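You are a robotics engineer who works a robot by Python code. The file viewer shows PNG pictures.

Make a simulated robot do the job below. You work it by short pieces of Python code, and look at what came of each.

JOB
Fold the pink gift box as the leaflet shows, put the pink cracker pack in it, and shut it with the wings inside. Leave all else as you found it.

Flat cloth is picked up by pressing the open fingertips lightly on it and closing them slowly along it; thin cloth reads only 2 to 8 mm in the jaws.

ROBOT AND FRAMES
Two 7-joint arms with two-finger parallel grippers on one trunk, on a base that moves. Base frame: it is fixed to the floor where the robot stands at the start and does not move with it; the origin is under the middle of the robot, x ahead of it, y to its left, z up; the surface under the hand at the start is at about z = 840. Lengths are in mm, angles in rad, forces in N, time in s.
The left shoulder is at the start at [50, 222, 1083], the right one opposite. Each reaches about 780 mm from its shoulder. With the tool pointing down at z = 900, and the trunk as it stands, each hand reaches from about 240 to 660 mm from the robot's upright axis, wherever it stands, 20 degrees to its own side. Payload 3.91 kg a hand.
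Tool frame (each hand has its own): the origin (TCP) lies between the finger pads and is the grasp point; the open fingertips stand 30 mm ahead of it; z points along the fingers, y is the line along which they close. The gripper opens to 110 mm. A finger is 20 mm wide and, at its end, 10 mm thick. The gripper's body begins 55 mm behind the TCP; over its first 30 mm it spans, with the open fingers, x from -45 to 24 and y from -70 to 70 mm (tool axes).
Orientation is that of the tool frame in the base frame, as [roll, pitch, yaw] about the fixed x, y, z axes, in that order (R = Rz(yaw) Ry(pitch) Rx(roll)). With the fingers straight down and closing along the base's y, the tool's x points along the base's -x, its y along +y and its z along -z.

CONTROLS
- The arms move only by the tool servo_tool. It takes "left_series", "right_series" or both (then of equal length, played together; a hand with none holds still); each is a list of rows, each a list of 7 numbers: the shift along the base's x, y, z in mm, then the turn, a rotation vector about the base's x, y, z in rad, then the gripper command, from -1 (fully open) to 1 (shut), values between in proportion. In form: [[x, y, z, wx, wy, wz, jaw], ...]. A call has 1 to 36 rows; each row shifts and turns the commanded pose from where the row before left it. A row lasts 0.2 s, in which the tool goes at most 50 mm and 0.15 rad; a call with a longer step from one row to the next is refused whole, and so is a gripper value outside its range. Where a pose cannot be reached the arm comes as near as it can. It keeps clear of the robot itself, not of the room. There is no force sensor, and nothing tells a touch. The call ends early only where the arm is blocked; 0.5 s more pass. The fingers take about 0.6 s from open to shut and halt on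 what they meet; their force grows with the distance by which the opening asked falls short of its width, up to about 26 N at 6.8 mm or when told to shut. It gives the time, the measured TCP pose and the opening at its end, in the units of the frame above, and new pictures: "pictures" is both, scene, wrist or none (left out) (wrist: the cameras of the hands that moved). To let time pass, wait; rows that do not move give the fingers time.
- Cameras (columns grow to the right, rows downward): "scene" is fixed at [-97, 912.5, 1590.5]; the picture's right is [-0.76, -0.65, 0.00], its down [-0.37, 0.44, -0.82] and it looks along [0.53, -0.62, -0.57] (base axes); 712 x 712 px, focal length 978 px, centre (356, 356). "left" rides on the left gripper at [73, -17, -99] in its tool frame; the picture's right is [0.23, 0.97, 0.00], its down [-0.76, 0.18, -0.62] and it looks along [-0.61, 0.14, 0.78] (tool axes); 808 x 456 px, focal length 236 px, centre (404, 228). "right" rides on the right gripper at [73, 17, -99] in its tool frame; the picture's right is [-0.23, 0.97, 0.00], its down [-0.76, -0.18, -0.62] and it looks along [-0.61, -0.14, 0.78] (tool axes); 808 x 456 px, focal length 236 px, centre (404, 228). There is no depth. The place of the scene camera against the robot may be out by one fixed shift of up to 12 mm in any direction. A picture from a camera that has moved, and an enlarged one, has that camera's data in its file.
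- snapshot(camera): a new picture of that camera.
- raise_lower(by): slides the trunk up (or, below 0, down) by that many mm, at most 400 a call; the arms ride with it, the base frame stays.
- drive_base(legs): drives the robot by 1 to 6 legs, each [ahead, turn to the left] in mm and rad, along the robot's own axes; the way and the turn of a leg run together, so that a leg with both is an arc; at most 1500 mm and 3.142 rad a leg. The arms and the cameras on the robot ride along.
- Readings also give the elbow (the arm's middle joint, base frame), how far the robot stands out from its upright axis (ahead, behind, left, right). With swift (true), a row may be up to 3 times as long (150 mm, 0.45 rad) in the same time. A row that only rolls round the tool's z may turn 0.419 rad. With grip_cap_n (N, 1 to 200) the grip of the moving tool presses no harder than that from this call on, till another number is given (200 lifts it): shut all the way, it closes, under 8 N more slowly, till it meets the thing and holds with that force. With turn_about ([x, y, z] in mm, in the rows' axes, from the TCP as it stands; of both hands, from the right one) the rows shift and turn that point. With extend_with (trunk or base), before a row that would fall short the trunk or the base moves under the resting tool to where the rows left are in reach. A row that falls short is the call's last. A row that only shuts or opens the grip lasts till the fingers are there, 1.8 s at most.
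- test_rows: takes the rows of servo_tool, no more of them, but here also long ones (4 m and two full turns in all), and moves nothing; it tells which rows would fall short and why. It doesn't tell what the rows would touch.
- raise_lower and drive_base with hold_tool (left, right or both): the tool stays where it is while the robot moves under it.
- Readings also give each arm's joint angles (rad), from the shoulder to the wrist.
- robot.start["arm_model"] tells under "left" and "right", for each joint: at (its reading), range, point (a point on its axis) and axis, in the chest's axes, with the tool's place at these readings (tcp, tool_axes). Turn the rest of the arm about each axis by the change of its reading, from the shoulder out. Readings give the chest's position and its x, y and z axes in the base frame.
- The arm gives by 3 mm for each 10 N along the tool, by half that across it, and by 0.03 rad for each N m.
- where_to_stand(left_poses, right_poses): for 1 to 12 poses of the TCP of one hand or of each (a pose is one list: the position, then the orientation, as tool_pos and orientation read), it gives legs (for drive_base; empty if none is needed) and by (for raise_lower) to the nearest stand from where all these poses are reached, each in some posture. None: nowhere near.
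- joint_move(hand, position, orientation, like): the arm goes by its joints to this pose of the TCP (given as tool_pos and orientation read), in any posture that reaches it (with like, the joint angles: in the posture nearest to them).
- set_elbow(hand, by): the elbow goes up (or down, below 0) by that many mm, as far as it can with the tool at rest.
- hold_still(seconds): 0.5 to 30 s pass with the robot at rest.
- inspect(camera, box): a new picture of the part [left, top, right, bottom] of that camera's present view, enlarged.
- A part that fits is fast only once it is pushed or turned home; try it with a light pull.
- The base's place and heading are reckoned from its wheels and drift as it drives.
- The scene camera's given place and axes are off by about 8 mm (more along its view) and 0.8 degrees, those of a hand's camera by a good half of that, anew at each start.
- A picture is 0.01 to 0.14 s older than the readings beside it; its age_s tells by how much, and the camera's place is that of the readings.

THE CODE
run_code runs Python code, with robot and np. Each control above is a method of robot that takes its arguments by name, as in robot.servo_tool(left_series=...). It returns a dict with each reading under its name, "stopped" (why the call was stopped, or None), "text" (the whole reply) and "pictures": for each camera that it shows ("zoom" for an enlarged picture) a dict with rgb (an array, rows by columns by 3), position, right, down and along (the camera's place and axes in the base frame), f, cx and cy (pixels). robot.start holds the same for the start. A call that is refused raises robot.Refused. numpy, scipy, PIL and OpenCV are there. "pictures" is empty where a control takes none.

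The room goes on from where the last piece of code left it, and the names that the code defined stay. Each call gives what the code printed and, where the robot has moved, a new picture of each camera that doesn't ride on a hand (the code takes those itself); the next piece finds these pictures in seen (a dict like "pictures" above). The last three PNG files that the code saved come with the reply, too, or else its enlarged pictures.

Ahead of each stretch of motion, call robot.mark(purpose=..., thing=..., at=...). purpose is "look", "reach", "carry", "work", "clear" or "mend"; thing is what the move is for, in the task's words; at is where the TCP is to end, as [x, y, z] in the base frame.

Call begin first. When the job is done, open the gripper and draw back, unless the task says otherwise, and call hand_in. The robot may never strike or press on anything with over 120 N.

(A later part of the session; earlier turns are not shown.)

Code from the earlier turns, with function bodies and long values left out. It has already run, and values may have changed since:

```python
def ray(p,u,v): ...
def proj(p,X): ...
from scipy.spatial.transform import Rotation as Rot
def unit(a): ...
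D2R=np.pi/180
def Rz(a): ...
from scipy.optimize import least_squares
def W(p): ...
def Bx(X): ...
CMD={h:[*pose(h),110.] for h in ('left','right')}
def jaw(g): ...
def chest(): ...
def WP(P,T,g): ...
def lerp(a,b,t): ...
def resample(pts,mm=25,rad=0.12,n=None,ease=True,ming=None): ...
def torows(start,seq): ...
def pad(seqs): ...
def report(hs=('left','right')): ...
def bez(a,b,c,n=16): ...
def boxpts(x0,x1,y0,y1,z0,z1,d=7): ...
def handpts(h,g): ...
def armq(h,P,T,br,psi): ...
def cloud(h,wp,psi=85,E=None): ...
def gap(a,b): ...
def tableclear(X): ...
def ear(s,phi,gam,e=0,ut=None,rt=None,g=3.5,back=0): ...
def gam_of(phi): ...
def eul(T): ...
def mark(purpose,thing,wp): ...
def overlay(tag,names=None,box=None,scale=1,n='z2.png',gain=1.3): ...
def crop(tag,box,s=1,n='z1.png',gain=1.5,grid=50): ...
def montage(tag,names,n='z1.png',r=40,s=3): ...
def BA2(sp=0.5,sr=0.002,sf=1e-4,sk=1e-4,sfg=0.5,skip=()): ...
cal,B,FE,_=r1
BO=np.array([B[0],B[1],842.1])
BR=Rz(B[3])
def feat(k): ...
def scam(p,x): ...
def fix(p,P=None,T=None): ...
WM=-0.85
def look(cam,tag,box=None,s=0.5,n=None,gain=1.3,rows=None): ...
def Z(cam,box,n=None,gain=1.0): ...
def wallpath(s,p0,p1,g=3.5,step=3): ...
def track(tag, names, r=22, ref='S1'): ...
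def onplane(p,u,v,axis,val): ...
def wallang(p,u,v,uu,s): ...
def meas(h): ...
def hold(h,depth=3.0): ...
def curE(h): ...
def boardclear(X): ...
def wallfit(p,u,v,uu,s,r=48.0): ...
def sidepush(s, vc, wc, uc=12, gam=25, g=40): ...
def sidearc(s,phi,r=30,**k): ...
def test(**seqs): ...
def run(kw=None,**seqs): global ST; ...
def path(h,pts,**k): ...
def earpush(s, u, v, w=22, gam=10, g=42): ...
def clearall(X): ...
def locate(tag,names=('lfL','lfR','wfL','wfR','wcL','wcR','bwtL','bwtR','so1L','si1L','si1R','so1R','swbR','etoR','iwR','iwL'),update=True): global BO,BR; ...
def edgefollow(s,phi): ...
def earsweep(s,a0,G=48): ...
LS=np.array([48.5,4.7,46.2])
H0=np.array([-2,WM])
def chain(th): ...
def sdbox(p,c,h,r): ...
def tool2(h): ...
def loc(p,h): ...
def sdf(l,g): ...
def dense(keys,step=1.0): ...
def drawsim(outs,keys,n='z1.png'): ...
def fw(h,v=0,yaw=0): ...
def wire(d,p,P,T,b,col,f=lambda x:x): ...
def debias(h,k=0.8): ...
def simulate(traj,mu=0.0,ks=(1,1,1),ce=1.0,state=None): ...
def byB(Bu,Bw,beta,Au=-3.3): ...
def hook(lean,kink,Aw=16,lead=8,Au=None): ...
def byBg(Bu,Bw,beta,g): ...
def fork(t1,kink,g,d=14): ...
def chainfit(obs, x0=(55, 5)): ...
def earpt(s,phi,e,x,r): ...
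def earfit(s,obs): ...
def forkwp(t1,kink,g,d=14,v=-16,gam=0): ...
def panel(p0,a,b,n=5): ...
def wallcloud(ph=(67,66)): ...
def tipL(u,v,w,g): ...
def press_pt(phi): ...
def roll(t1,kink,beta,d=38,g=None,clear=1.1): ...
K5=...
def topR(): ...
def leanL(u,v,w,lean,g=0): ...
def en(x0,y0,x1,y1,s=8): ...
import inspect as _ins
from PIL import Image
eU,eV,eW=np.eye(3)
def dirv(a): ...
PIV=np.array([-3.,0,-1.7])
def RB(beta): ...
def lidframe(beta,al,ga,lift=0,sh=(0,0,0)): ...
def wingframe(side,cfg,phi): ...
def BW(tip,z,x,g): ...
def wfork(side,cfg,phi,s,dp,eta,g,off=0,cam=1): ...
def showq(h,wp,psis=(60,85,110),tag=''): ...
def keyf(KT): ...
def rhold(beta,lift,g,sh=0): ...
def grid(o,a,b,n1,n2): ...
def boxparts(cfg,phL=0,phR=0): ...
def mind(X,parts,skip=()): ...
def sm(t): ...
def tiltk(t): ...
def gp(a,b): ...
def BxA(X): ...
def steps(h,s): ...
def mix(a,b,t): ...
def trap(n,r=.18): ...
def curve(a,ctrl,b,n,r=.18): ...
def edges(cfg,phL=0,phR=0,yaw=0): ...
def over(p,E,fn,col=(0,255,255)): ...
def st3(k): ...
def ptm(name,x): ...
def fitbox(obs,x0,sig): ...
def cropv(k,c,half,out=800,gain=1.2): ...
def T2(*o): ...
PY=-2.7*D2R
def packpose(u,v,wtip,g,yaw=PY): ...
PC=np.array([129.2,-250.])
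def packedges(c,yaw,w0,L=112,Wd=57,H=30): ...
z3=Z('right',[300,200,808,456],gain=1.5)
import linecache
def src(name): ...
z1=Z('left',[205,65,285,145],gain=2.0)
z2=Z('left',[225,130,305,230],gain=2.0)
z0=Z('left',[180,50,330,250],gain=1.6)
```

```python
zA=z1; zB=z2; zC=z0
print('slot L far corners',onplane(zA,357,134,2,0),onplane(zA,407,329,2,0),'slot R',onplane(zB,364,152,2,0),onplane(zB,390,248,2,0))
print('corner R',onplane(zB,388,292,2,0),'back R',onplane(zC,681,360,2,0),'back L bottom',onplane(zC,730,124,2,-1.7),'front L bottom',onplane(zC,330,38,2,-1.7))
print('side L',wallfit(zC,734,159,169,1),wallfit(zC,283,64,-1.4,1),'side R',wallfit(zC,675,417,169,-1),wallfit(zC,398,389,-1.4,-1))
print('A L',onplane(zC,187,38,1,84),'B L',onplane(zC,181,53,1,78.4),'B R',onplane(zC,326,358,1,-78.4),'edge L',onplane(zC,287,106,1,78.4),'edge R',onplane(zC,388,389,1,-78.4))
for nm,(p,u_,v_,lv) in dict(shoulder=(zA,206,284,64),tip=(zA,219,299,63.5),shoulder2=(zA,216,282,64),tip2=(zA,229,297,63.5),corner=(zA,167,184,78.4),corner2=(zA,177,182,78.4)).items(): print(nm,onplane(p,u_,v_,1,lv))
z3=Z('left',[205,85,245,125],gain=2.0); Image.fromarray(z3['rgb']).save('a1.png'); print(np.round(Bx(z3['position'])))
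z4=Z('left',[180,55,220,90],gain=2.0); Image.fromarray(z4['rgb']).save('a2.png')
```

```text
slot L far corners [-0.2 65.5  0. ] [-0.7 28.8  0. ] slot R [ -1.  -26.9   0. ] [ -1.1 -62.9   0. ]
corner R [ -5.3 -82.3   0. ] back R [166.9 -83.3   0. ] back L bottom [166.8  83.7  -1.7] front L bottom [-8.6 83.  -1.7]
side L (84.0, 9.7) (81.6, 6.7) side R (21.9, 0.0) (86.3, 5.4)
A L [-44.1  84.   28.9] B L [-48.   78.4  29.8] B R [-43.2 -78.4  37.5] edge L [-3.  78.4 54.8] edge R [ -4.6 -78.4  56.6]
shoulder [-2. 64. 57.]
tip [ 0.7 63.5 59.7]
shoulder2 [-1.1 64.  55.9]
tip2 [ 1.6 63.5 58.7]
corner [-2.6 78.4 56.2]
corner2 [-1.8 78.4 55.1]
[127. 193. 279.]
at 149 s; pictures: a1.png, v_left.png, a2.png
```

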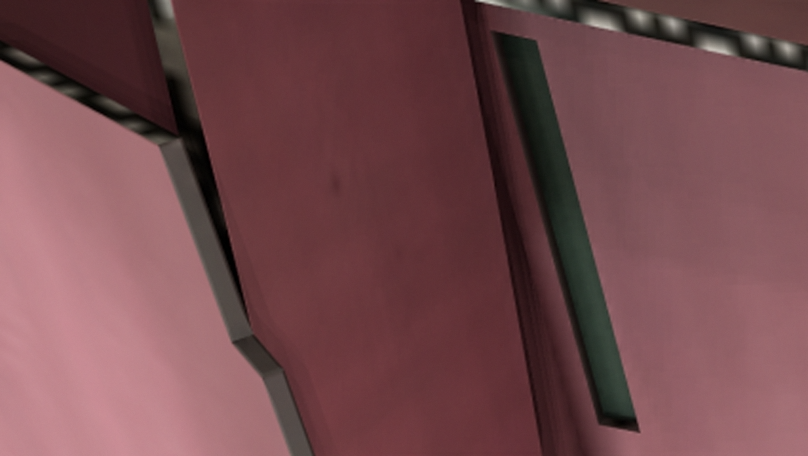

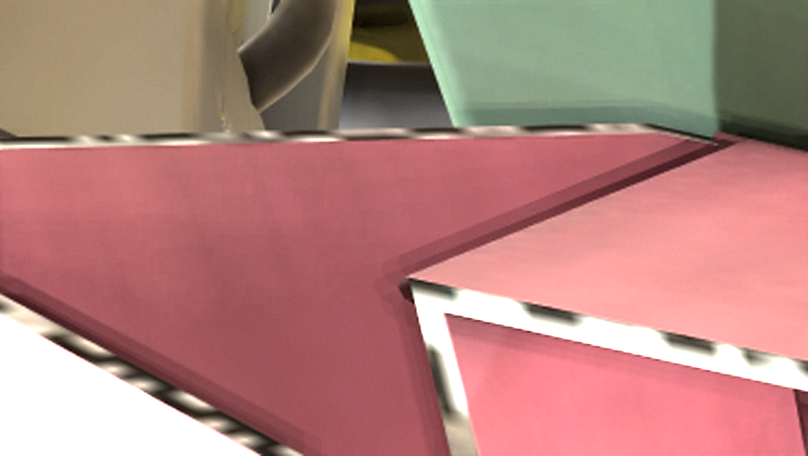

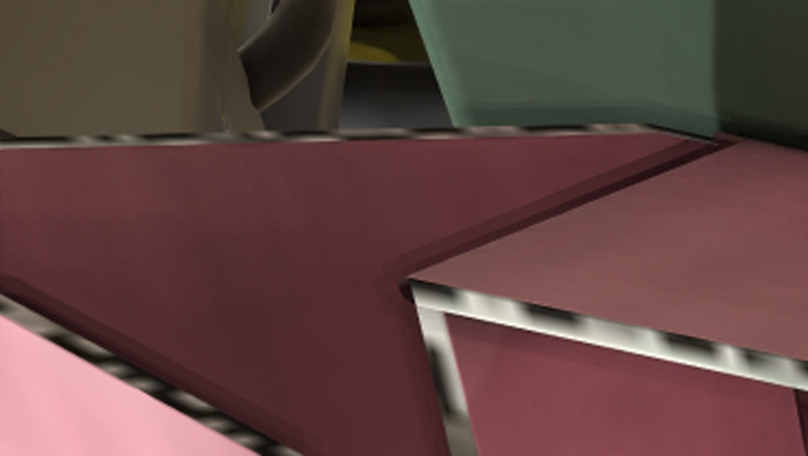

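```python
# tab length on the inner wall's plane
Bp_=np.array([-46.,0,33.5]); dr=unit(np.array([42.2,0,22.2])); nn=np.array([-dr[2],0,dr[0]])
def onpl(p,u_,v_,P0,n_):
    o,d=ray(p,u_,v_); o=Bx(o); d=d@BR; return o+d*((P0-o)@n_)/(d@n_)
for q_ in ((160,146),(233,341),(262,375),(293,455)): X=onpl(z3,*q_,Bp_,nn); print(round((X-Bp_)@dr,2),round(X[1],1))
SHB=(-5.2,.5,0)
def cfgs(al,ga): return (0,al,ga,0,SHB)
base=wfork(1,cfgs(80,17),0,121,23,10,.3); dP=CMD['left'][0]-base[0]; print('model vs cmd',np.round(dP@BR,1),Rot.from_matrix(CMD['left'][1]@base[1].T).magnitude())
o_,es_,d_,m_=wingframe(1,cfgs(80,17),0); tipn=Bx(CMD['left'][0]+30*CMD['left'][1][:,2]); sP,dPp,oP=(tipn-o_)@es_,(tipn-o_)@d_,(tipn-o_)@m_; print(sP,dPp,oP)
fwd=[(80+1*t,17+67*t) for t in trap(12,.25)]; bck=[(81-29*t,84-38*t) for t in trap(12,.25)]
sL=[wfork(1,cfgs(*k),0,sP,dPp,10,.3,off=oP) for k in fwd+bck]
print(steps('left',sL)); 
for i in (5,11,23): showq('left',sL[i],psis=(50,70,90)); print(mind(cloud('left',sL[i],psi=65),boxparts(cfgs(*(fwd+bck)[i]))))
test(left=sL)
```

```text
49.09 78.0
49.06 63.5
50.97 61.6
51.13 55.1
model vs cmd [ 0.4 -0.8  0.5] 1.4018296267704716e-17
121.42209662734821 22.20000000000006 -0.4680635076721707
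(19.7, 0.122)
 tcp [ 76. 108. 162.] wr [-47. 141. 303.] D328 [ 0.66  0.62 -0.72  2.09  0.52 -1.48 -0.7 ] m0.42 | [ 0.97  0.81 -1.11  2.09  0.64 -1.31 -0.44] m0.42 | [ 1.41  0.87 -1.62  2.09  0.72 -1.12 -0.19] m0.42
{'base': 134, 'sides': 87, 'front': 119, 'back': 123, 'lid': 12, 'wL': 0, 'wR': 170}
 tcp [ 29. 108.  87.] wr [-152.  141.  136.] D320 [ 0.13  0.71 -0.86  2.13 -0.64 -0.88 -0.24] m0.39 | [ 0.51  0.86 -1.31  2.13 -0.65 -1.06  0.06] m0.39 | [ 0.97  0.86 -1.84  2.13 -0.59 -1.24  0.33] m0.39
{'base': 60, 'sides': 24, 'front': 34, 'back': 123, 'lid': 12, 'wL': 0, 'wR': 170}
 tcp [176. 108. 187.] wr [150. 141. 373.] D516 [ 1.21  0.34 -0.82  1.13  1.03 -1.72 -0.99] m0.29 | [ 1.38  0.43 -1.19  1.13  1.33 -1.55 -0.92] m0.46 | [ 1.58  0.47 -1.57  1.13  1.62 -1.36 -0.9 ] m0.65
{'base': 158, 'sides': 110, 'front': 203, 'back': 123, 'lid': 12, 'wL': 0, 'wR': 170}
every row is in reach
at 149 s; pictures: scene
```

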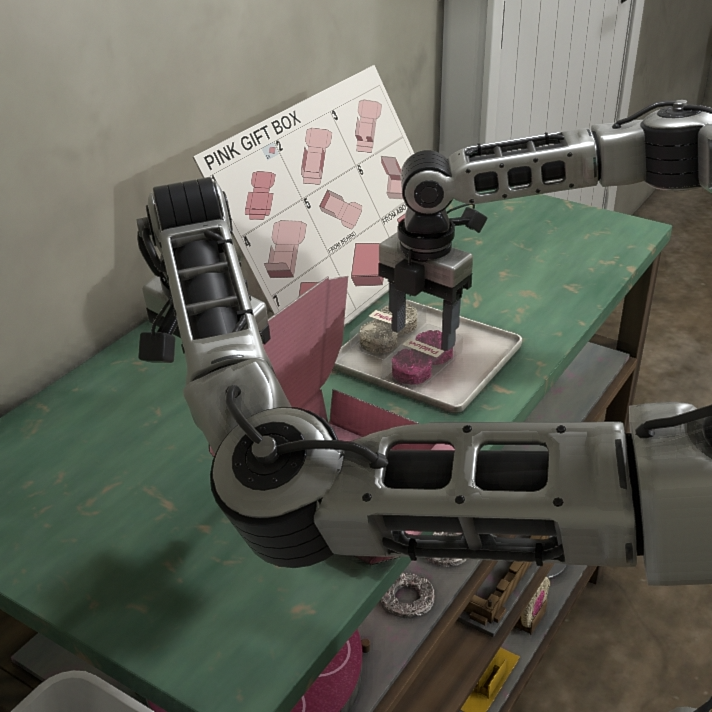

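```python
mark('mend','lid of the pink gift box (crease it so that it stands alone)',sL[11])
run(left=sL[:12])
zl=Z('left',[200,40,620,280],gain=1.3); zs=Z('scene',[250,340,490,580],gain=1.2)
over(zl,edges(cfgs(81,84)),'o_l.png'); over(zs,edges(cfgs(81,84)),'o_s.png')
```

```text
['t: 151.8'] stopped: None chest [-43.2, 211.7, 1207.9] [0.995, 0.0998, 0.0001]
left tcp [ 29.4 107.5  86.3] tip [ 57.9 102.3  78.6] err [ 0.7 -0.8 -0.8] [-0.007  0.002  0.001] open 1.3 q [ 0.6   0.87 -1.4   2.13 -0.63 -1.1   0.1 ]
right tcp [ 129.1 -249.6   75.4] tip [ 129.1 -249.6   45.4] err [-0.1  0.4 -0.6] [-0.001 -0.003 -0.003] open 66.3 q [ 1.36  0.54 -1.56  1.14  1.44 -1.41 -0.94]
at 152 s; pictures: scene, v_scene.png, o_l.png, o_s.png
```

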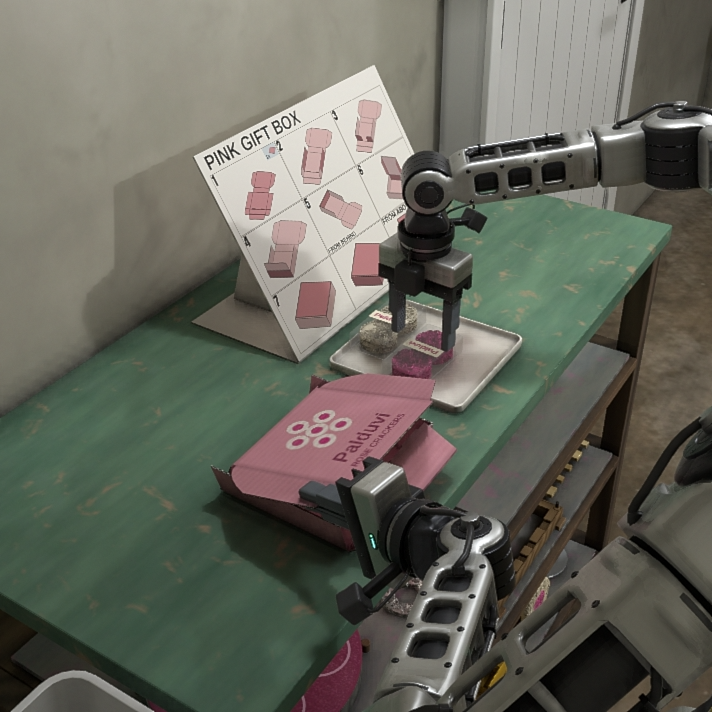

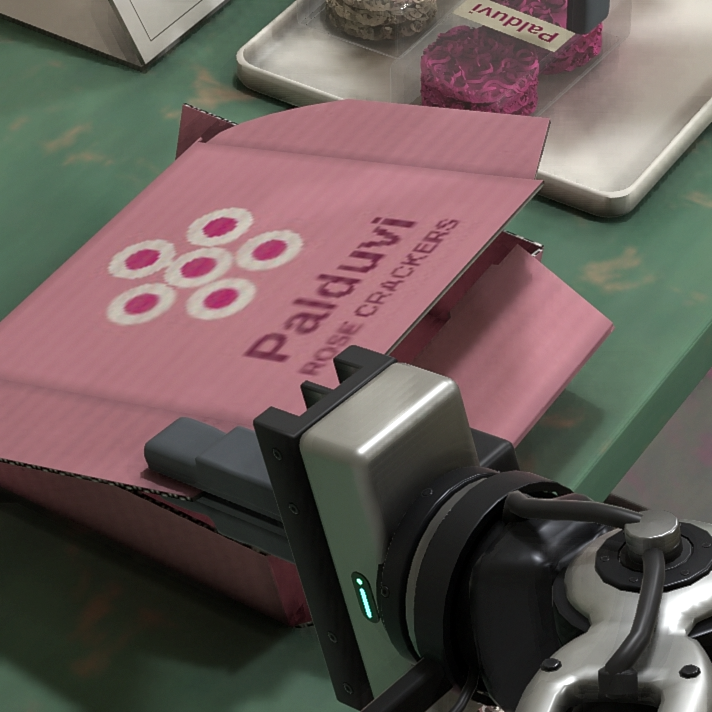

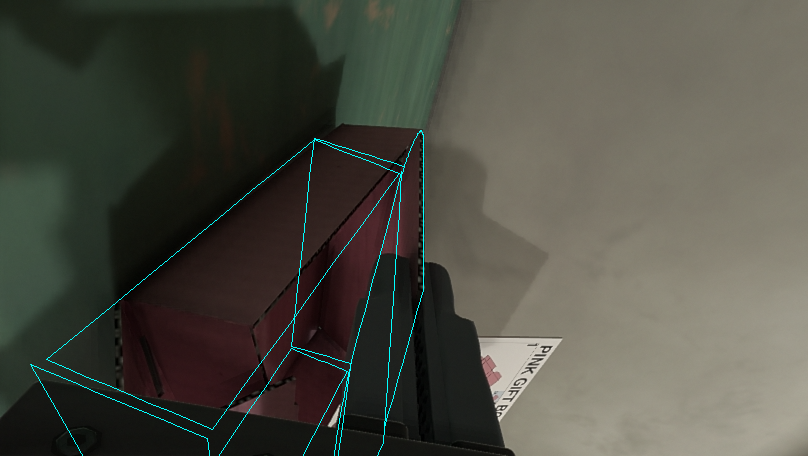

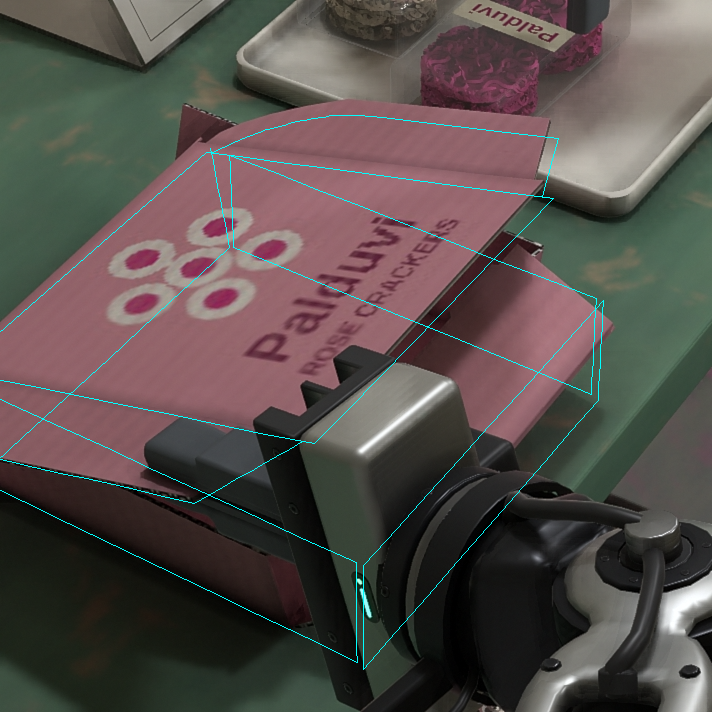

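```python
zf=Z('scene',[190,350,470,580],gain=1.3); Image.fromarray(zf['rgb']).save('a1.png')
PN=['be','al','ga','du','dv','yw','phL','phR','sL','sR','dw']
def ptm2(name,x):
    be,al,ga,du,dv,yw,phL,phR,sL_,sR_,dw=x; cfg=(be,al,ga,0,(du,dv,dw)); h1,h2,es,n=lidframe(*cfg)
    sd=1 if name[-1]=='L' else -1; o,es,d,m=wingframe(sd,cfg,phL if sd==1 else phR); k=name[:-1]; sh=np.array([du,dv,dw])
    f=lambda X:PIV+RB(be)@(np.array(X,float)-PIV)+sh; a=(sL_ if sd==1 else sR_)*D2R
    tp=lambda u_:f([u_,sd*(83.7+48*np.cos(a)),WM+48*np.sin(a)])
    X={'h2':h2+sd*83.5*eV,'h1':h1+sd*83.5*eV,'lid':o+167*es,'wc':o+145.5*es+40.5*d,'w50':o+50*es+40.5*d,
       'swt':tp(170.2),'sft':tp(0),'sfb':f([0,sd*84.2,-1.2]),'sbb':f([170.2,sd*84.2,-1.2]),'ft':f([-3,sd*84,48.5]),'fb':f([-3,sd*84,-1.7]),
       'so':f([4.5,sd*64.7,0]),'si':f([4.5,sd*27.8,0])}[k]
    c=np.array([86,0,0]); return W((X-c)@Rot.from_rotvec([0,0,yw*D2R]).as_matrix().T+c)
def fit2(obs,x0,sig):
    x0=np.array(x0,float); sig=np.array(sig,float)
    def f(x):
        r=[]
        for p,nm,u_,v_ in obs:
            X=ptm2(nm,x); dist=(X-np.array(p['position']))@np.array(p['along'])
            r+=list((np.array(proj(p,X))[:2]-[u_,v_])*dist/p['f'])
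        return np.r_[r,(x-x0)/sig]
    o=least_squares(f,x0); print(dict(zip(PN,np.round(o.x,1).tolist())),'res',np.round(o.fun[:2*len(obs)],1)); return o.x
xb=fit2([(zs,'swtR',183,104),(zs,'h2R',203,139),(zs,'lidR',542,182),(zs,'wcR',550,120),(zs,'sftR',543,246),(zl,'sfbL',121,299),(zl,'sftL',253,327),(zl,'sbbL',343,124),(zl,'wcL',421,295)],
 [3,120,45,30,0,0,0,0,82,82,0],[10,40,40,40,10,5,8,8,10,10,.5])
```

```text
{'be': 1.9, 'al': 113.2, 'ga': 49.6, 'du': 27.6, 'dv': -2.5, 'yw': 1.3, 'phL': 3.1, 'phR': -1.2, 'sL': 71.5, 'sR': 72.7, 'dw': -0.3} res [ 0.7  1.  -1.3  0.3  1.2 -0.2 -1.   0.3  0.5  1.6  1.8  0.4  1.1 -0.2  0.4  0.1 -0.2  1.3]
at 152 s; pictures: v_scene.png, a1.png
```

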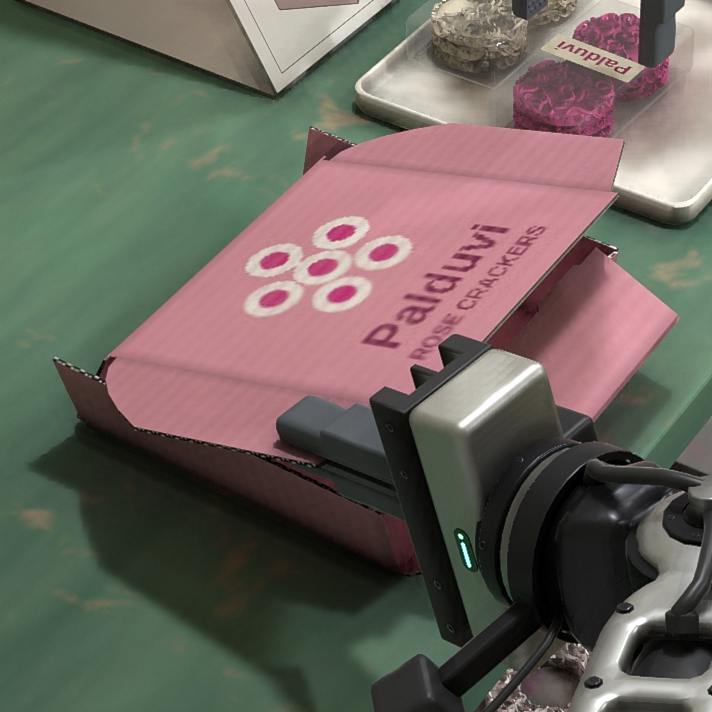

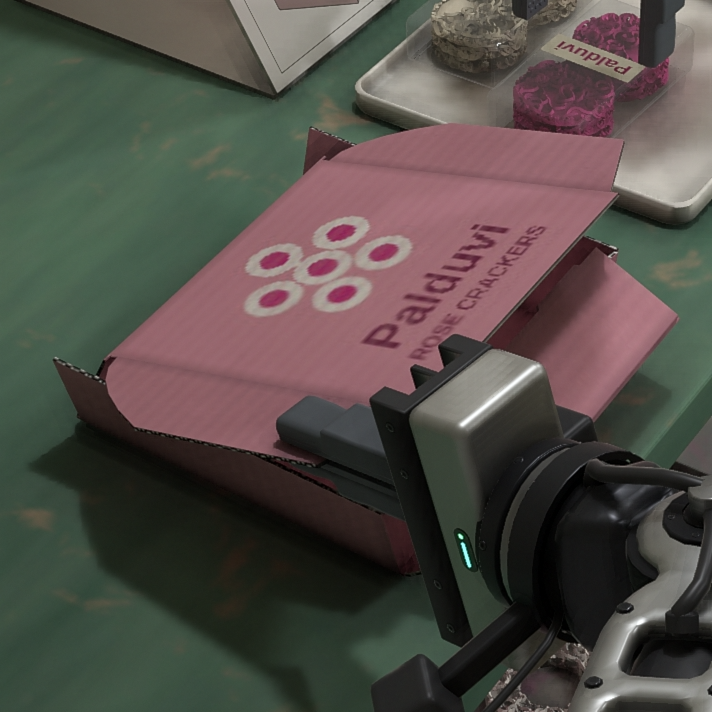

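```python
def cfgs2(t): return (0,81-14*t,84-54*t,0,(-5.2+2.5*t,.5,0))
sL=[wfork(1,cfgs2(t),0,sP,dPp,10,.3,off=oP) for t in trap(12,.25)]
e0=sL[-1]
def rotv(w_,deg): return Rot.from_rotvec(BR@eV*deg*D2R).as_matrix()@w_
rel_=[]
for du_,dw_,dg,g_ in ((5,-1,2,8),(13,-3,5,20),(23,-6,8,34),(32,-10,11,48),(39,-14,13,60),(43,-17,15,68)):
    rel_.append([e0[0]+BR@np.array([du_,0,dw_]),rotv(e0[1],-dg),g_])
w_=rel_[-1]; print('far tip',Bx(w_[0]+30*w_[1][:,2]+34*w_[1][:,1]*np.sign((w_[1][:,1]@BR)[0])).round(),'z',(w_[1][:,2]@BR).round(2)); showq('left',w_)
sL+=rel_; print(steps('left',sL)); test(left=sL)
run(left=sL)
zl=Z('left',[120,20,620,300],gain=1.3); zs=Z('scene',[200,280,500,580],gain=1.2)
```

```text
far tip [256. 103. 162.] z [ 0.37 -0.17 -0.91]
 tcp [214. 108. 177.] wr [143. 141. 351.] D510 [ 1.24  0.41 -1.    1.17  1.03 -1.42 -0.97] m0.59 | [ 1.49  0.49 -1.48  1.17  1.37 -1.19 -0.88] m0.82 | [ 1.75  0.45 -1.96  1.17  1.73 -0.95 -0.87] m0.60
(19.5, 0.122)
every row is in reach
['t: 155.7'] stopped: None chest [-43.1, 211.7, 1208.0] [0.995, 0.0998, 0.0]
left tcp [213.6 108.6 176.5] tip [224.6 103.3 149.1] err [ 0.1  0.3 -0.7] [-0.007  0.002  0.003] open 68.6 q [ 1.33  0.45 -1.18  1.17  1.16 -1.33 -0.92]
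right tcp [ 129.2 -249.6   75.4] tip [ 129.2 -249.6   45.4] err [-0.   0.4 -0.6] [-0.001 -0.003 -0.003] open 66.3 q [ 1.36  0.54 -1.56  1.14  1.44 -1.41 -0.94]
at 156 s; pictures: scene, v_left.png, v_scene.png
```

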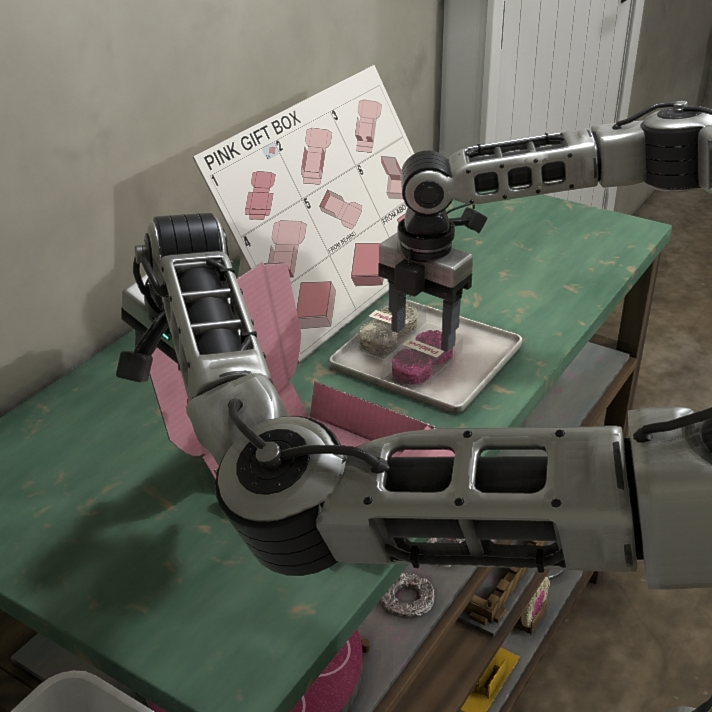

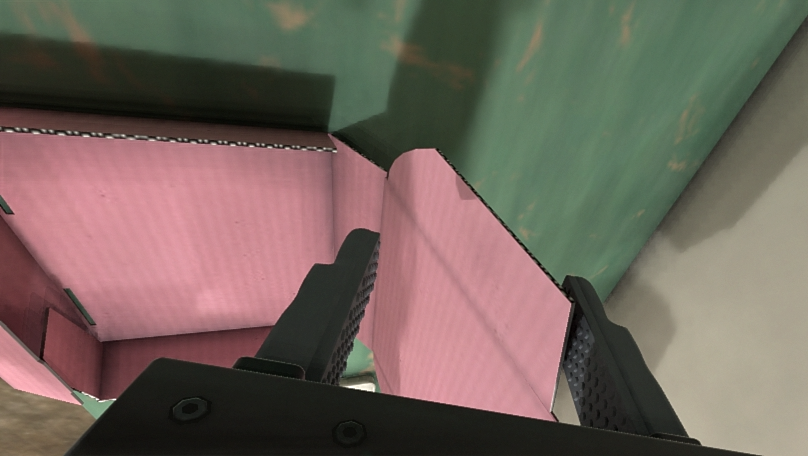

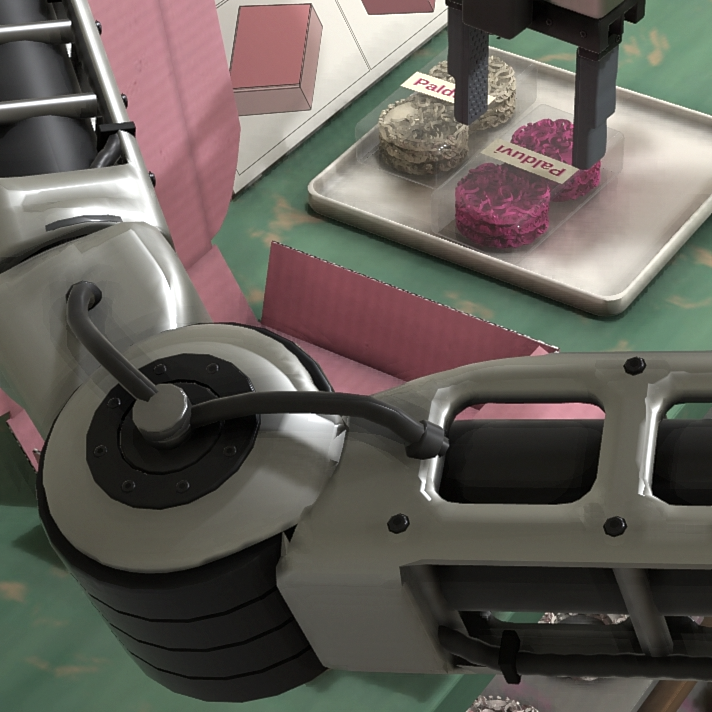

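```python
xb=fit2([(zs,'swtR',273,241),(zs,'sftR',557,348),(zs,'h2R',216,245),(zl,'sbbL',329,131),(zl,'swtL',336,151),(zl,'h2L',387,173),(zl,'wcL',571,301),(zl,'w50L',441,152),(zl,'siL',14,213),(zl,'siR',69,289),(zl,'soR',95,324),(zl,'sfbR',101,343)],
 [0,50,20,15,0,0,0,0,75,75,0],[.5,40,40,40,10,5,8,8,10,10,.3])
```

```text
{'be': -0.2, 'al': 58.8, 'ga': 23.1, 'du': 21.4, 'dv': -0.6, 'yw': 0.8, 'phL': -3.9, 'phR': -0.0, 'sL': 74.9, 'sR': 74.6, 'dw': 0.1} res [-0.5  0.4  1.2  0.6 -0.3 -0.  -1.1  1.   1.1 -0.1 -0.1 -0.3  0.3  0.8 -0.1 -0.6  0.1  0.5 -0.2 -0.7  0.6  0.7  0.  -1.4]
at 156 s; pictures: none, as the robot has not moved
```

```python
PCW=W([PC[0],PC[1],0]); PYW=np.arctan2(BR[1,0],BR[0,0])+PY
BO_A,BR_A=BO.copy(),BR.copy()
def reframe(du,dv,yw):
    global BO,BR
    Rm=Rot.from_rotvec([0,0,yw*D2R]).as_matrix(); c=np.array([86,0,0.])
    BO=W((np.array([du,dv,0])-c)@Rm.T+c); BR=BR@Rm
reframe(21.4,-0.6,0.8)
def vert(sd,u,v,w,g): return BW([u,v,w],-eW,sd*eV,g)
cfgN=(0,56,21); bp_=boxparts(cfgN)
cL=CMD['left']; print(Bx(cL[0]))
aL=vert(1,100,113,28,66); aR=vert(-1,100,-113,28,66)
m1=[cL[0]+BR@np.array([5,42,-2]),cL[1],68]
sL=curve(cL,[],m1,3,r=.4)+curve(m1,[W([150,165,150]),W([100,135,100])],aL,9,r=.2)
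sR=curve(CMD['right'],[W([105,-170,85]),W([100,-125,75])],aR,12,r=.25)
for v_ in (107,101,96.5,94.2,93.8):
    sL.append(vert(1,100,v_,28+(113-v_)*.08,66)); sR.append(vert(-1,100,-v_,28+(113-v_)*.08,66))
print(steps('left',sL),steps('right',sR))
for l,r in list(zip(sL,sR))[:13]:
    XL=cloud('left',l,psi=70); XR=cloud('right',r); print(np.round(Bx(l[0])),mind(XL,bp_,skip=('wR','front')),np.round(Bx(r[0])),min(mind(XR,bp_).values()),gp(XL,XR))
test(left=sL,right=sR)
```

```text
[193.612  107.1185 177.1528]
(23.0, 0.055) (19.4, 0.006)
[195. 118. 177.] {'base': 136, 'sides': 89, 'back': 103, 'lid': 24, 'wL': 1} [ 104. -241.   77.] 113 281
[197. 138. 176.] {'base': 139, 'sides': 94, 'back': 107, 'lid': 43, 'wL': 5} [ 104. -226.   78.] 101 286
[199. 149. 175.] {'base': 142, 'sides': 99, 'back': 111, 'lid': 55, 'wL': 16} [ 104. -208.   79.] 86 279
[190. 151. 170.] {'base': 139, 'sides': 97, 'back': 111, 'lid': 56, 'wL': 16} [ 104. -188.   79.] 73 260
[173. 154. 160.] {'base': 132, 'sides': 91, 'back': 112, 'lid': 58, 'wL': 18} [ 103. -171.   78.] 64 243
[155. 152. 146.] {'base': 121, 'sides': 81, 'back': 103, 'lid': 60, 'wL': 23} [ 102. -156.   77.] 59 225
[139. 148. 131.] {'base': 107, 'sides': 69, 'back': 89, 'lid': 61, 'wL': 31} [ 102. -143.   74.] 48 207
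[124. 142. 115.] {'base': 91, 'sides': 56, 'back': 75, 'lid': 62, 'wL': 40} [ 101. -132.   71.] 38 188
[112. 134.  98.] {'base': 74, 'sides': 42, 'back': 65, 'lid': 63, 'wL': 48} [ 100. -124.   67.] 29 169
[104. 125.  80.] {'base': 57, 'sides': 30, 'back': 58, 'lid': 62, 'wL': 54} [ 100. -118.   63.] 24 152
[101. 117.  66.] {'base': 42, 'sides': 23, 'back': 50, 'lid': 60, 'wL': 55} [ 100. -115.   60.] 21 137
[100. 113.  58.] {'base': 34, 'sides': 19, 'back': 45, 'lid': 57, 'wL': 54} [ 100. -113.   58.] 19 130
[100. 107.  58.] {'base': 31, 'sides': 13, 'back': 43, 'lid': 55, 'wL': 54} [ 100. -107.   58.] 13 118
every row is in reach
at 156 s; pictures: scene
```

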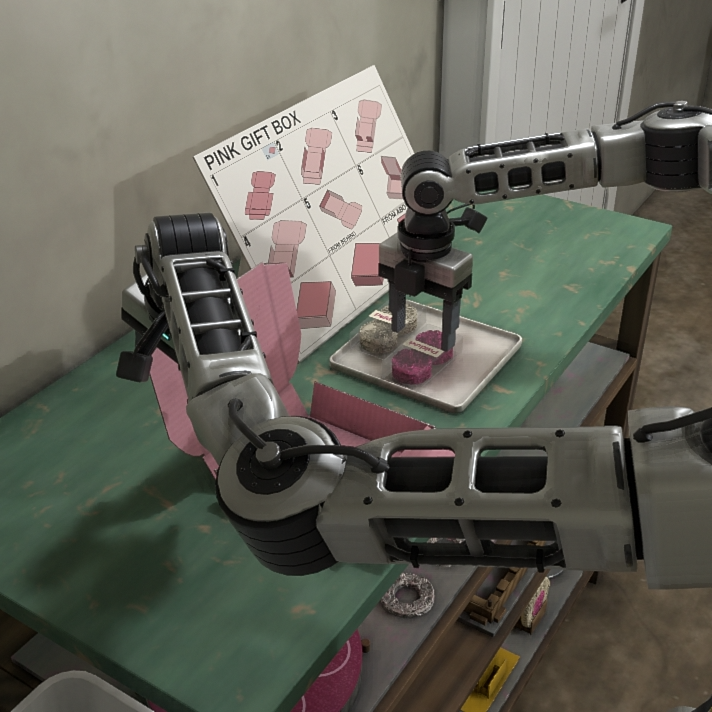

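```python
m1=[cL[0]+BR@np.array([12,42,-5]),cL[1],70]
sL=curve(cL,[cL[0]+BR@np.array([14,6,-6])],m1,4,r=.4)+curve(m1,[W([160,165,150]),W([100,135,100])],aL,9,r=.2)
sR=curve(CMD['right'],[W([105,-170,85]),W([100,-125,75])],aR,13,r=.25)
for v_ in (107,101,96.5,94.2,93.8):
    sL.append(vert(1,100,v_,28+(113-v_)*.08,66)); sR.append(vert(-1,100,-v_,28+(113-v_)*.08,66))
mark('mend','side walls of the pink gift box',sL[-1])
run(left=sL,right=sR)
zl=Z('left',[100,30,708,330],gain=1.3); zr=Z('right',[100,30,708,330],gain=1.3); zs=Z('scene',[150,260,500,600],gain=1.2)
```

```text
['t: 159.7'] stopped: None chest [-43.4, 211.8, 1209.6] [0.995, 0.0998, 0.0]
left tcp [100.5  94.9  59.5] tip [100.4  94.8  29.5] err [ 0.5  1.1 -0. ] [-0.004  0.002  0.003] open 66.5 q [ 1.18  0.38 -1.3   1.18  1.2  -1.54 -0.77]
right tcp [101.4 -94.7  58.9] tip [101.5 -94.8  28.9] err [ 1.4 -0.9 -0.6] [-0.003 -0.001 -0.004] open 66.3 q [ 1.33  0.17 -1.57  0.99  1.39 -1.41 -0.78]
at 160 s; pictures: scene, v_left.png, v_right.png, v_scene.png
```

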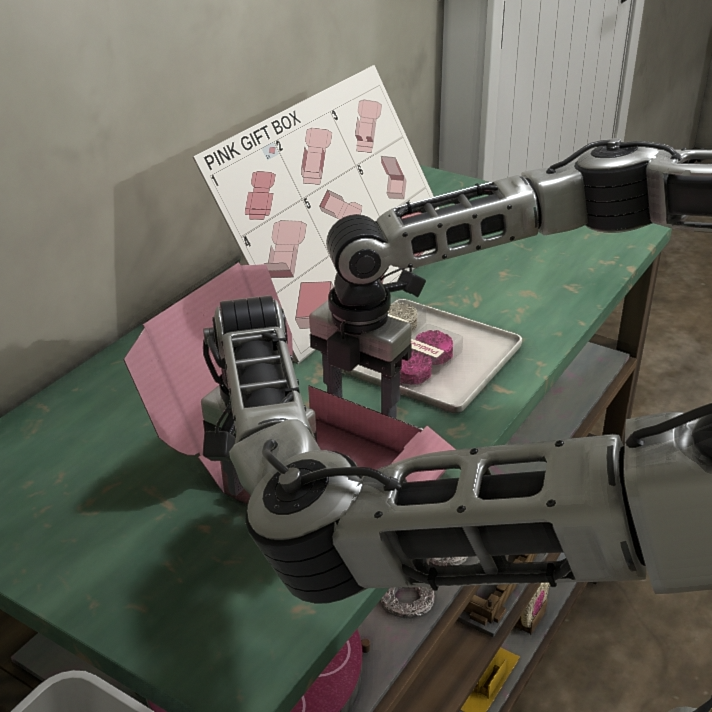

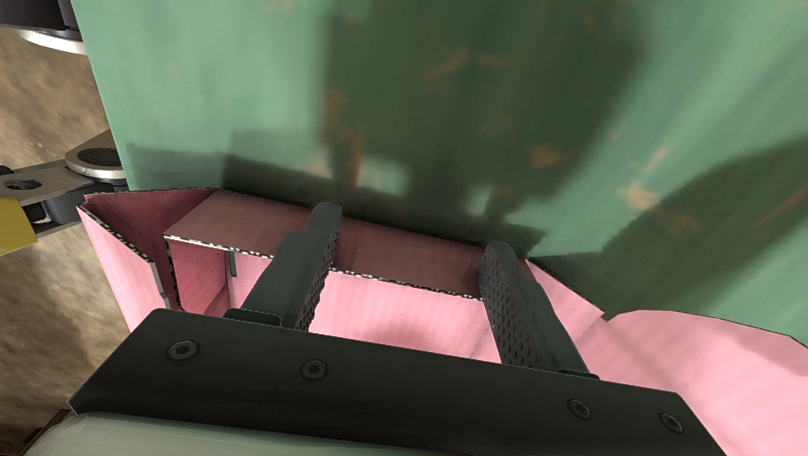

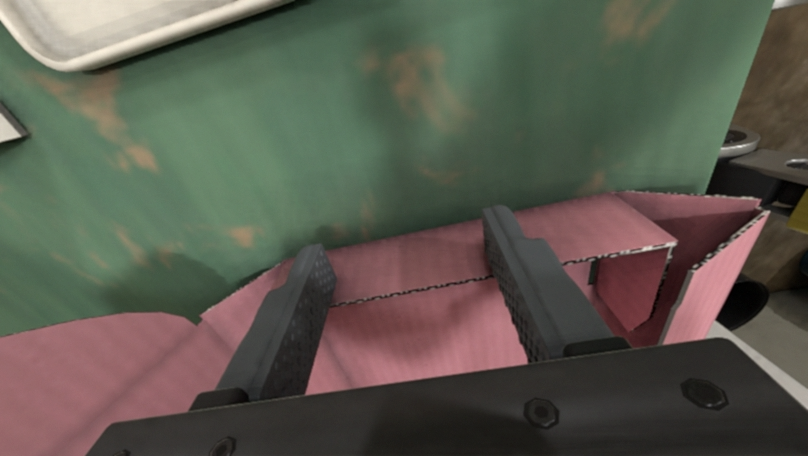

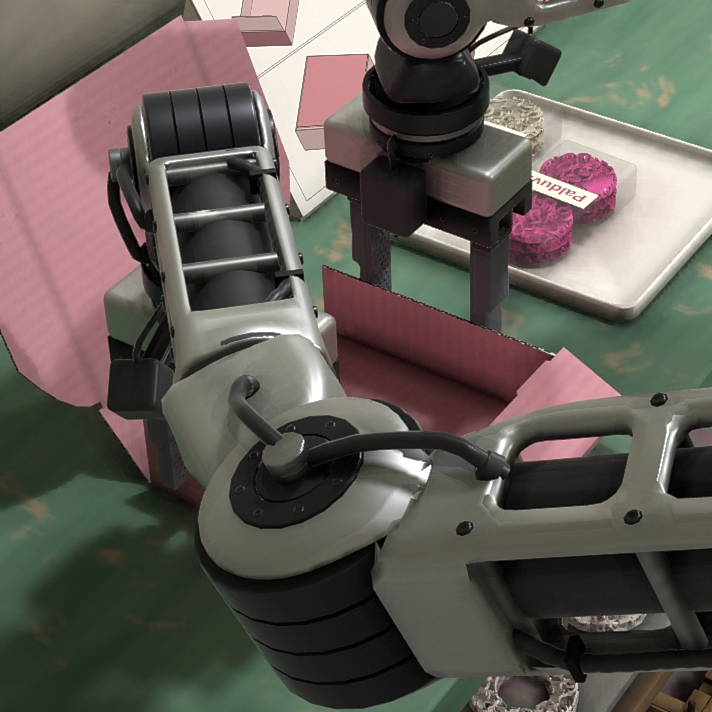

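```python
xb=fit2([(zs,'swtR',323,266),(zs,'lidR',181,17),(zs,'wcR',240,20),(zs,'h2L',100,408),(zl,'sfbL',219,188),(zl,'sftL',165,237),(zl,'sbbL',526,259),(zl,'h2L',605,314),(zl,'wcL',797,339),(zr,'sfbR',613,192),(zr,'sftR',676,243),(zr,'h2R',202,315)],
 [0,48,16,0,0,0,0,0,90,90,0],[.5,40,40,40,10,5,8,8,10,10,.3])
reframe(xb[3],xb[4],xb[5]); cfgN=(0,xb[1],xb[2])
for nm,p,u_,v_,lv in [('A L',zl,85,195,84.2),('B L',zl,80,206,78.4),('edge L',zl,152,261,78.4),('A R',zr,758,198,-84.2),('B R',zr,768,212,-78.4),('edge R',zr,692,268,-78.4)]: print(nm,onplane(p,u_,v_,1,lv))
x=chainfit([(zl,85,195,1,84.2),(zl,80,206,2,78.4),(zl,152,261,3,78.4),(zr,758,198,1,-84.2),(zr,768,212,2,-78.4),(zr,692,268,3,-78.4)],(42,110))
print(onplane(zr,634,331,2,1.2),onplane(zl,208,311,2,1.2))
z5=Z('right',[620,130,700,190],gain=1.5)
```

```text
{'be': 1.6, 'al': 13.8, 'ga': 78.1, 'du': 1.8, 'dv': -1.5, 'yw': 3.7, 'phL': 54.2, 'phR': -31.0, 'sL': 86.8, 'sR': 91.9, 'dw': 0.2} res [ -8.1  -3.1  32.   22.    0.4  17.8 -11.4  18.2  -3.    6.   -5.7   1.7  -2.7  -3.3   3.4 -18.6  19.8  54.9  -6.7  -5.3  -2.7  -3.9  -4.6  -3.4]
A L [-50.   84.2  15.4]
B L [-53.9  78.4  16.3]
edge L [-1.8 78.4 50. ]
A R [-31.3 -84.2  43.2]
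B R [-35.1 -78.4  44.7]
edge R [  0.9 -78.4  64. ]
front, kink [ 38.5 110.1] res mm [ -0.3  10.3   2.   14.   -4.3   6.2  -3.4 -12.   -7.   -8.8  -4.2  -4.8] edge [-0.1 58.1]
[-28.8  27.7   1.2] [-18.3   2.2   1.2]
at 160 s; pictures: v_right.png
```

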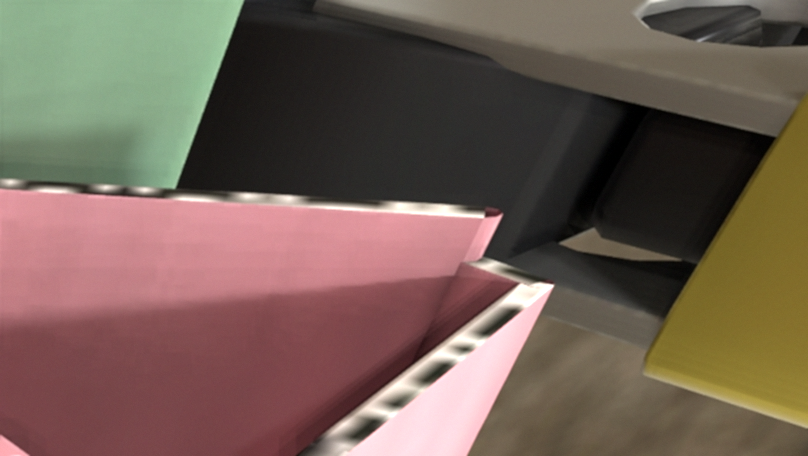

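```python
BO,BR=BO_A.copy(),BR_A.copy(); reframe(21.4,-0.6,0.8)
xb=fit2([(zs,'swtR',323,266),(zs,'lidR',181,17),(zs,'wcR',240,20),(zs,'h2L',100,408),(zl,'sfbL',219,188),(zl,'sftL',165,237),(zl,'sbbL',526,259),(zl,'h2L',605,314),(zr,'sfbR',613,192),(zr,'sftR',676,243),(zr,'h2R',202,315)],
 [0,48,16,0,0,0,0,0,90,90,0],[.5,40,40,40,10,5,2,8,10,10,.3])
for nm,p,u_,v_,lv in [('A L',zl,85,195,84.2),('B L',zl,80,206,78.4),('edge L',zl,152,261,78.4),('A R',zr,758,198,-84.2),('B R',zr,768,212,-78.4),('edge R',zr,692,268,-78.4)]: print(nm,onplane(p,u_,v_,1,lv))
```

```text
{'be': 0.2, 'al': 49.4, 'ga': 20.0, 'du': 1.0, 'dv': -0.3, 'yw': -0.5, 'phL': -0.0, 'phR': 4.0, 'sL': 91.6, 'sR': 91.5, 'dw': 0.0} res [-0.2 -0.5 -0.1 -1.8 -0.2 -0.9 -0.4  1.9  1.6 -0.2  0.6 -0.2 -1.3 -0.6 -0.8 -1.  -0.3 -0.1  1.6  0.7 -0.4 -0.2]
A L [-38.   84.2  31.7]
B L [-41.8  78.4  31.9]
edge L [ 1.8 78.4 58.3]
A R [-37.7 -84.2  29.7]
B R [-41.7 -78.4  32.1]
edge R [  1.3 -78.4  56.6]
at 160 s; pictures: none, as the robot has not moved
```

```python
reframe(xb[3],xb[4],xb[5]); cfgN=(0,xb[1],xb[2]); bp_=boxparts(cfgN)
K6=[(-46,13,56,68),(-35.5,20.4,56,65),(-22.8,27.3,57,61),(-14.8,31.7,60,57),(-7.7,33.7,64,53),(-3.5,32,68,48),(-3.2,28.4,74,41.5),(-3.2,22.1,79,36),(-3.2,16.6,83,28),(-3.3,14,86,19),(-3.4,12.5,88,12),(-3.3,11,90,7)]
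outs=[]
for mu,k,ce in ((1.0,3,1),(0.5,1.5,1)):
    st=(np.array([40,52,58])*D2R,np.array([90,105,122])*D2R,K6[0]); outs.append(simulate(dense(K6,1.6),mu,(1,k,k),ce,st)[0])
drawsim(outs,K6)
anc=tipL(118,14,-2.8,60); XL=cloud('left',anc,psi=75); print(mind(XL,bp_)); print([gp(XL,cloud('right',fw(k))) for k in K6])
showq('left',anc); showq('right',fw(K6[0])); showq('right',fw(K6[-1]))
```

```text
{'base': 2, 'sides': 25, 'front': 84, 'back': 44, 'lid': 16, 'wL': 34, 'wR': 82}
[66, 57, 46, 37, 28, 25, 16, 9, 4, 1, 2, 2]
 tcp [118.  14.  27.] wr [118.  14. 217.] D557 [ 1.13  0.03 -1.16  0.77  0.99 -1.51 -2.45] m0.44 | [ 1.28  0.07 -1.57  0.77  1.38 -1.35 -2.38] m0.47 | [ 1.44  0.03 -1.99  0.77  1.79 -1.19 -2.39] m0.43
 tcp [-35.   0.  57.] wr [-141.   -0.  214.] D386 [ 0.91  0.19 -1.46  1.84  0.34 -1.67 -0.1 ] m0.34 | [ 1.25  0.17 -1.79  1.84  0.6  -1.51  0.21] m0.50 | [ 1.57  0.04 -2.1   1.84  0.81 -1.28  0.48] m0.44
 tcp [ 0.  0. 41.] wr [  0.   0. 231.] D486 [ 1.03  0.07 -1.28  1.32  0.99 -1.65 -0.45] m0.36 | [ 1.29  0.1  -1.65  1.32  1.32 -1.4  -0.34] m0.50 | [ 1.55  0.03 -2.02  1.32  1.66 -1.13 -0.32] m0.43
at 160 s; pictures: z1.png
```

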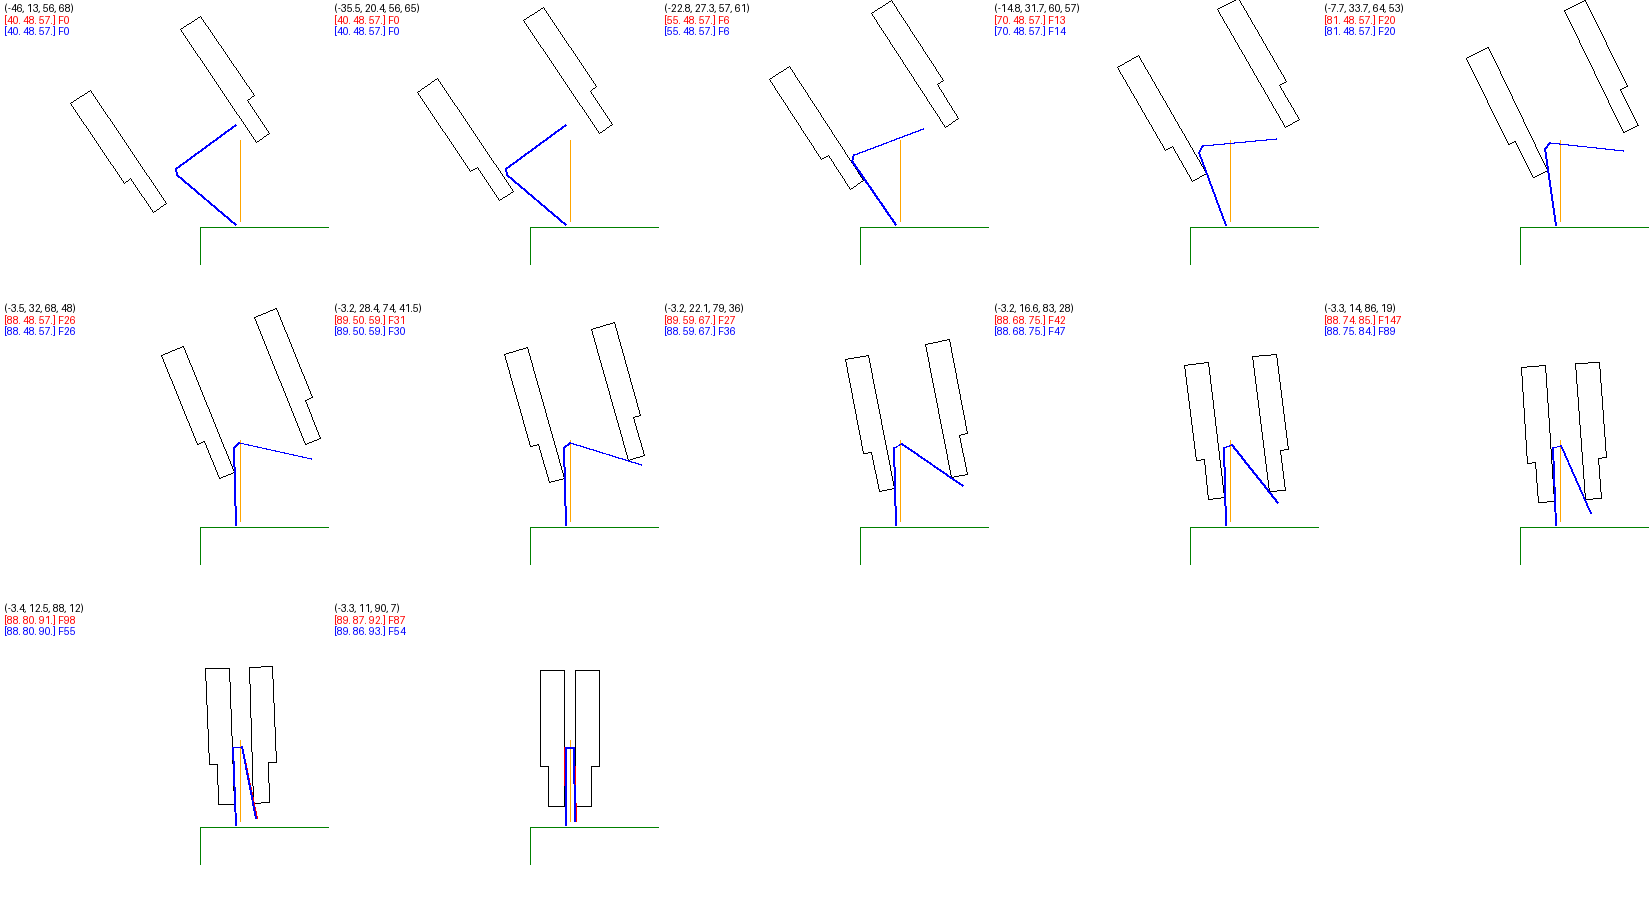

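```python
def lamcloud(th):
    p,J=chain(np.array(th)*D2R); p=np.vstack([J[i]+np.outer(np.linspace(0,1.04 if i==2 else 1,14),J[i+1]-J[i]) for i in range(3)])
    return BO+np.array([[a,v,b] for a,b in p for v in np.linspace(-84,84,43)])@BR.T
def sidecloud(a):
    return BO+np.vstack([grid(np.array([0,s*83.7,WM]),170.2*eU,48*np.array([0,s*np.cos(a*D2R),np.sin(a*D2R)]),58,17) for s in (1,-1)])@BR.T
bp_=boxparts(cfgN); bp_['front']=lamcloud((40,52,58)); bp_['sides']=sidecloud(83)
VR=-20
anc0=tipL(120,32,14,50)
l1=vert(1,101,104,42,62); r1=vert(-1,98,-104,42,66)
sL=[mix(CMD['left'],l1,.35),l1]; sL[0][0]=sL[0][0]+BR@np.array([0,3,-3])
sR=[mix(CMD['right'],r1,.35),r1]; sR[0][0]=sR[0][0]+BR@np.array([0,-3,-3])
sL+=curve(l1,[W([103,108,125]),W([118,32,135])],anc0,14,r=.12)+[tipL(120,32,w_,50) for w_ in (6,1,-2.2)]
k0=fw(K6[0],v=VR)
sR+=curve(r1,[W([80,-115,135]),W([-55,-50,135])],k0,17,r=.18)
print(steps('left',sL),steps('right',sR))
for l,r in zip(sL,sR):
    XL=cloud('left',l,psi=75); XR=cloud('right',r); a=mind(XL,bp_); b=mind(XR,bp_); print(np.round(Bx(l[0])),min(a,key=a.get),min(a.values()),np.round(Bx(r[0])),min(b,key=b.get),min(b.values()),gp(XL,XR))
XL=cloud('left',sL[-1],psi=75); print([gp(XL,cloud('right',fw(k,v=VR))) for k in K6])
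test(left=sL,right=sR)
```

```text
(16.7, 0.123) (15.6, 0.04)
[ 99. 101.  61.] sides 1 [  99. -100.   61.] sides 1 105
[101. 104.  72.] sides 4 [  98. -104.   72.] sides 4 112
[101. 104.  78.] sides 3 [  96. -105.   77.] sides 5 113
[102. 103.  88.] sides 11 [  93. -105.   84.] sides 8 111
[103.  99.  97.] sides 20 [  86. -105.   93.] sides 14 105
[105.  93. 104.] sides 27 [  76. -103.  101.] sides 20 96
[107.  86. 109.] sides 32 [ 65. -99. 108.] sides 25 87
[109.  78. 112.] sides 35 [ 52. -94. 113.] front 21 79
[110.  69. 112.] sides 35 [ 38. -88. 116.] front 18 74
[112.  61. 110.] sides 33 [ 24. -81. 118.] front 20 71
[114.  53. 104.] sides 28 [ 11. -74. 117.] front 24 66
[116.  45.  96.] sides 21 [ -2. -65. 114.] front 26 66
[118.  39.  85.] sides 15 [-14. -57. 109.] front 26 70
[119.  35.  70.] sides 17 [-24. -49. 102.] front 24 69
[120.  32.  54.] sides 17 [-31. -41.  94.] front 18 68
[120.  32.  44.] base 14 [-35. -33.  83.] front 12 69
[120.  32.  36.] base 6 [-37. -27.  72.] front 7 70
[120.  32.  31.] base 1 [-36. -22.  63.] front 4 69
[120.  32.  28.] base 2 [-35. -20.  57.] front 2 69
[69, 60, 49, 41, 36, 33, 25, 19, 16, 16, 16, 16]
every row is in reach
at 160 s; pictures: scene
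```

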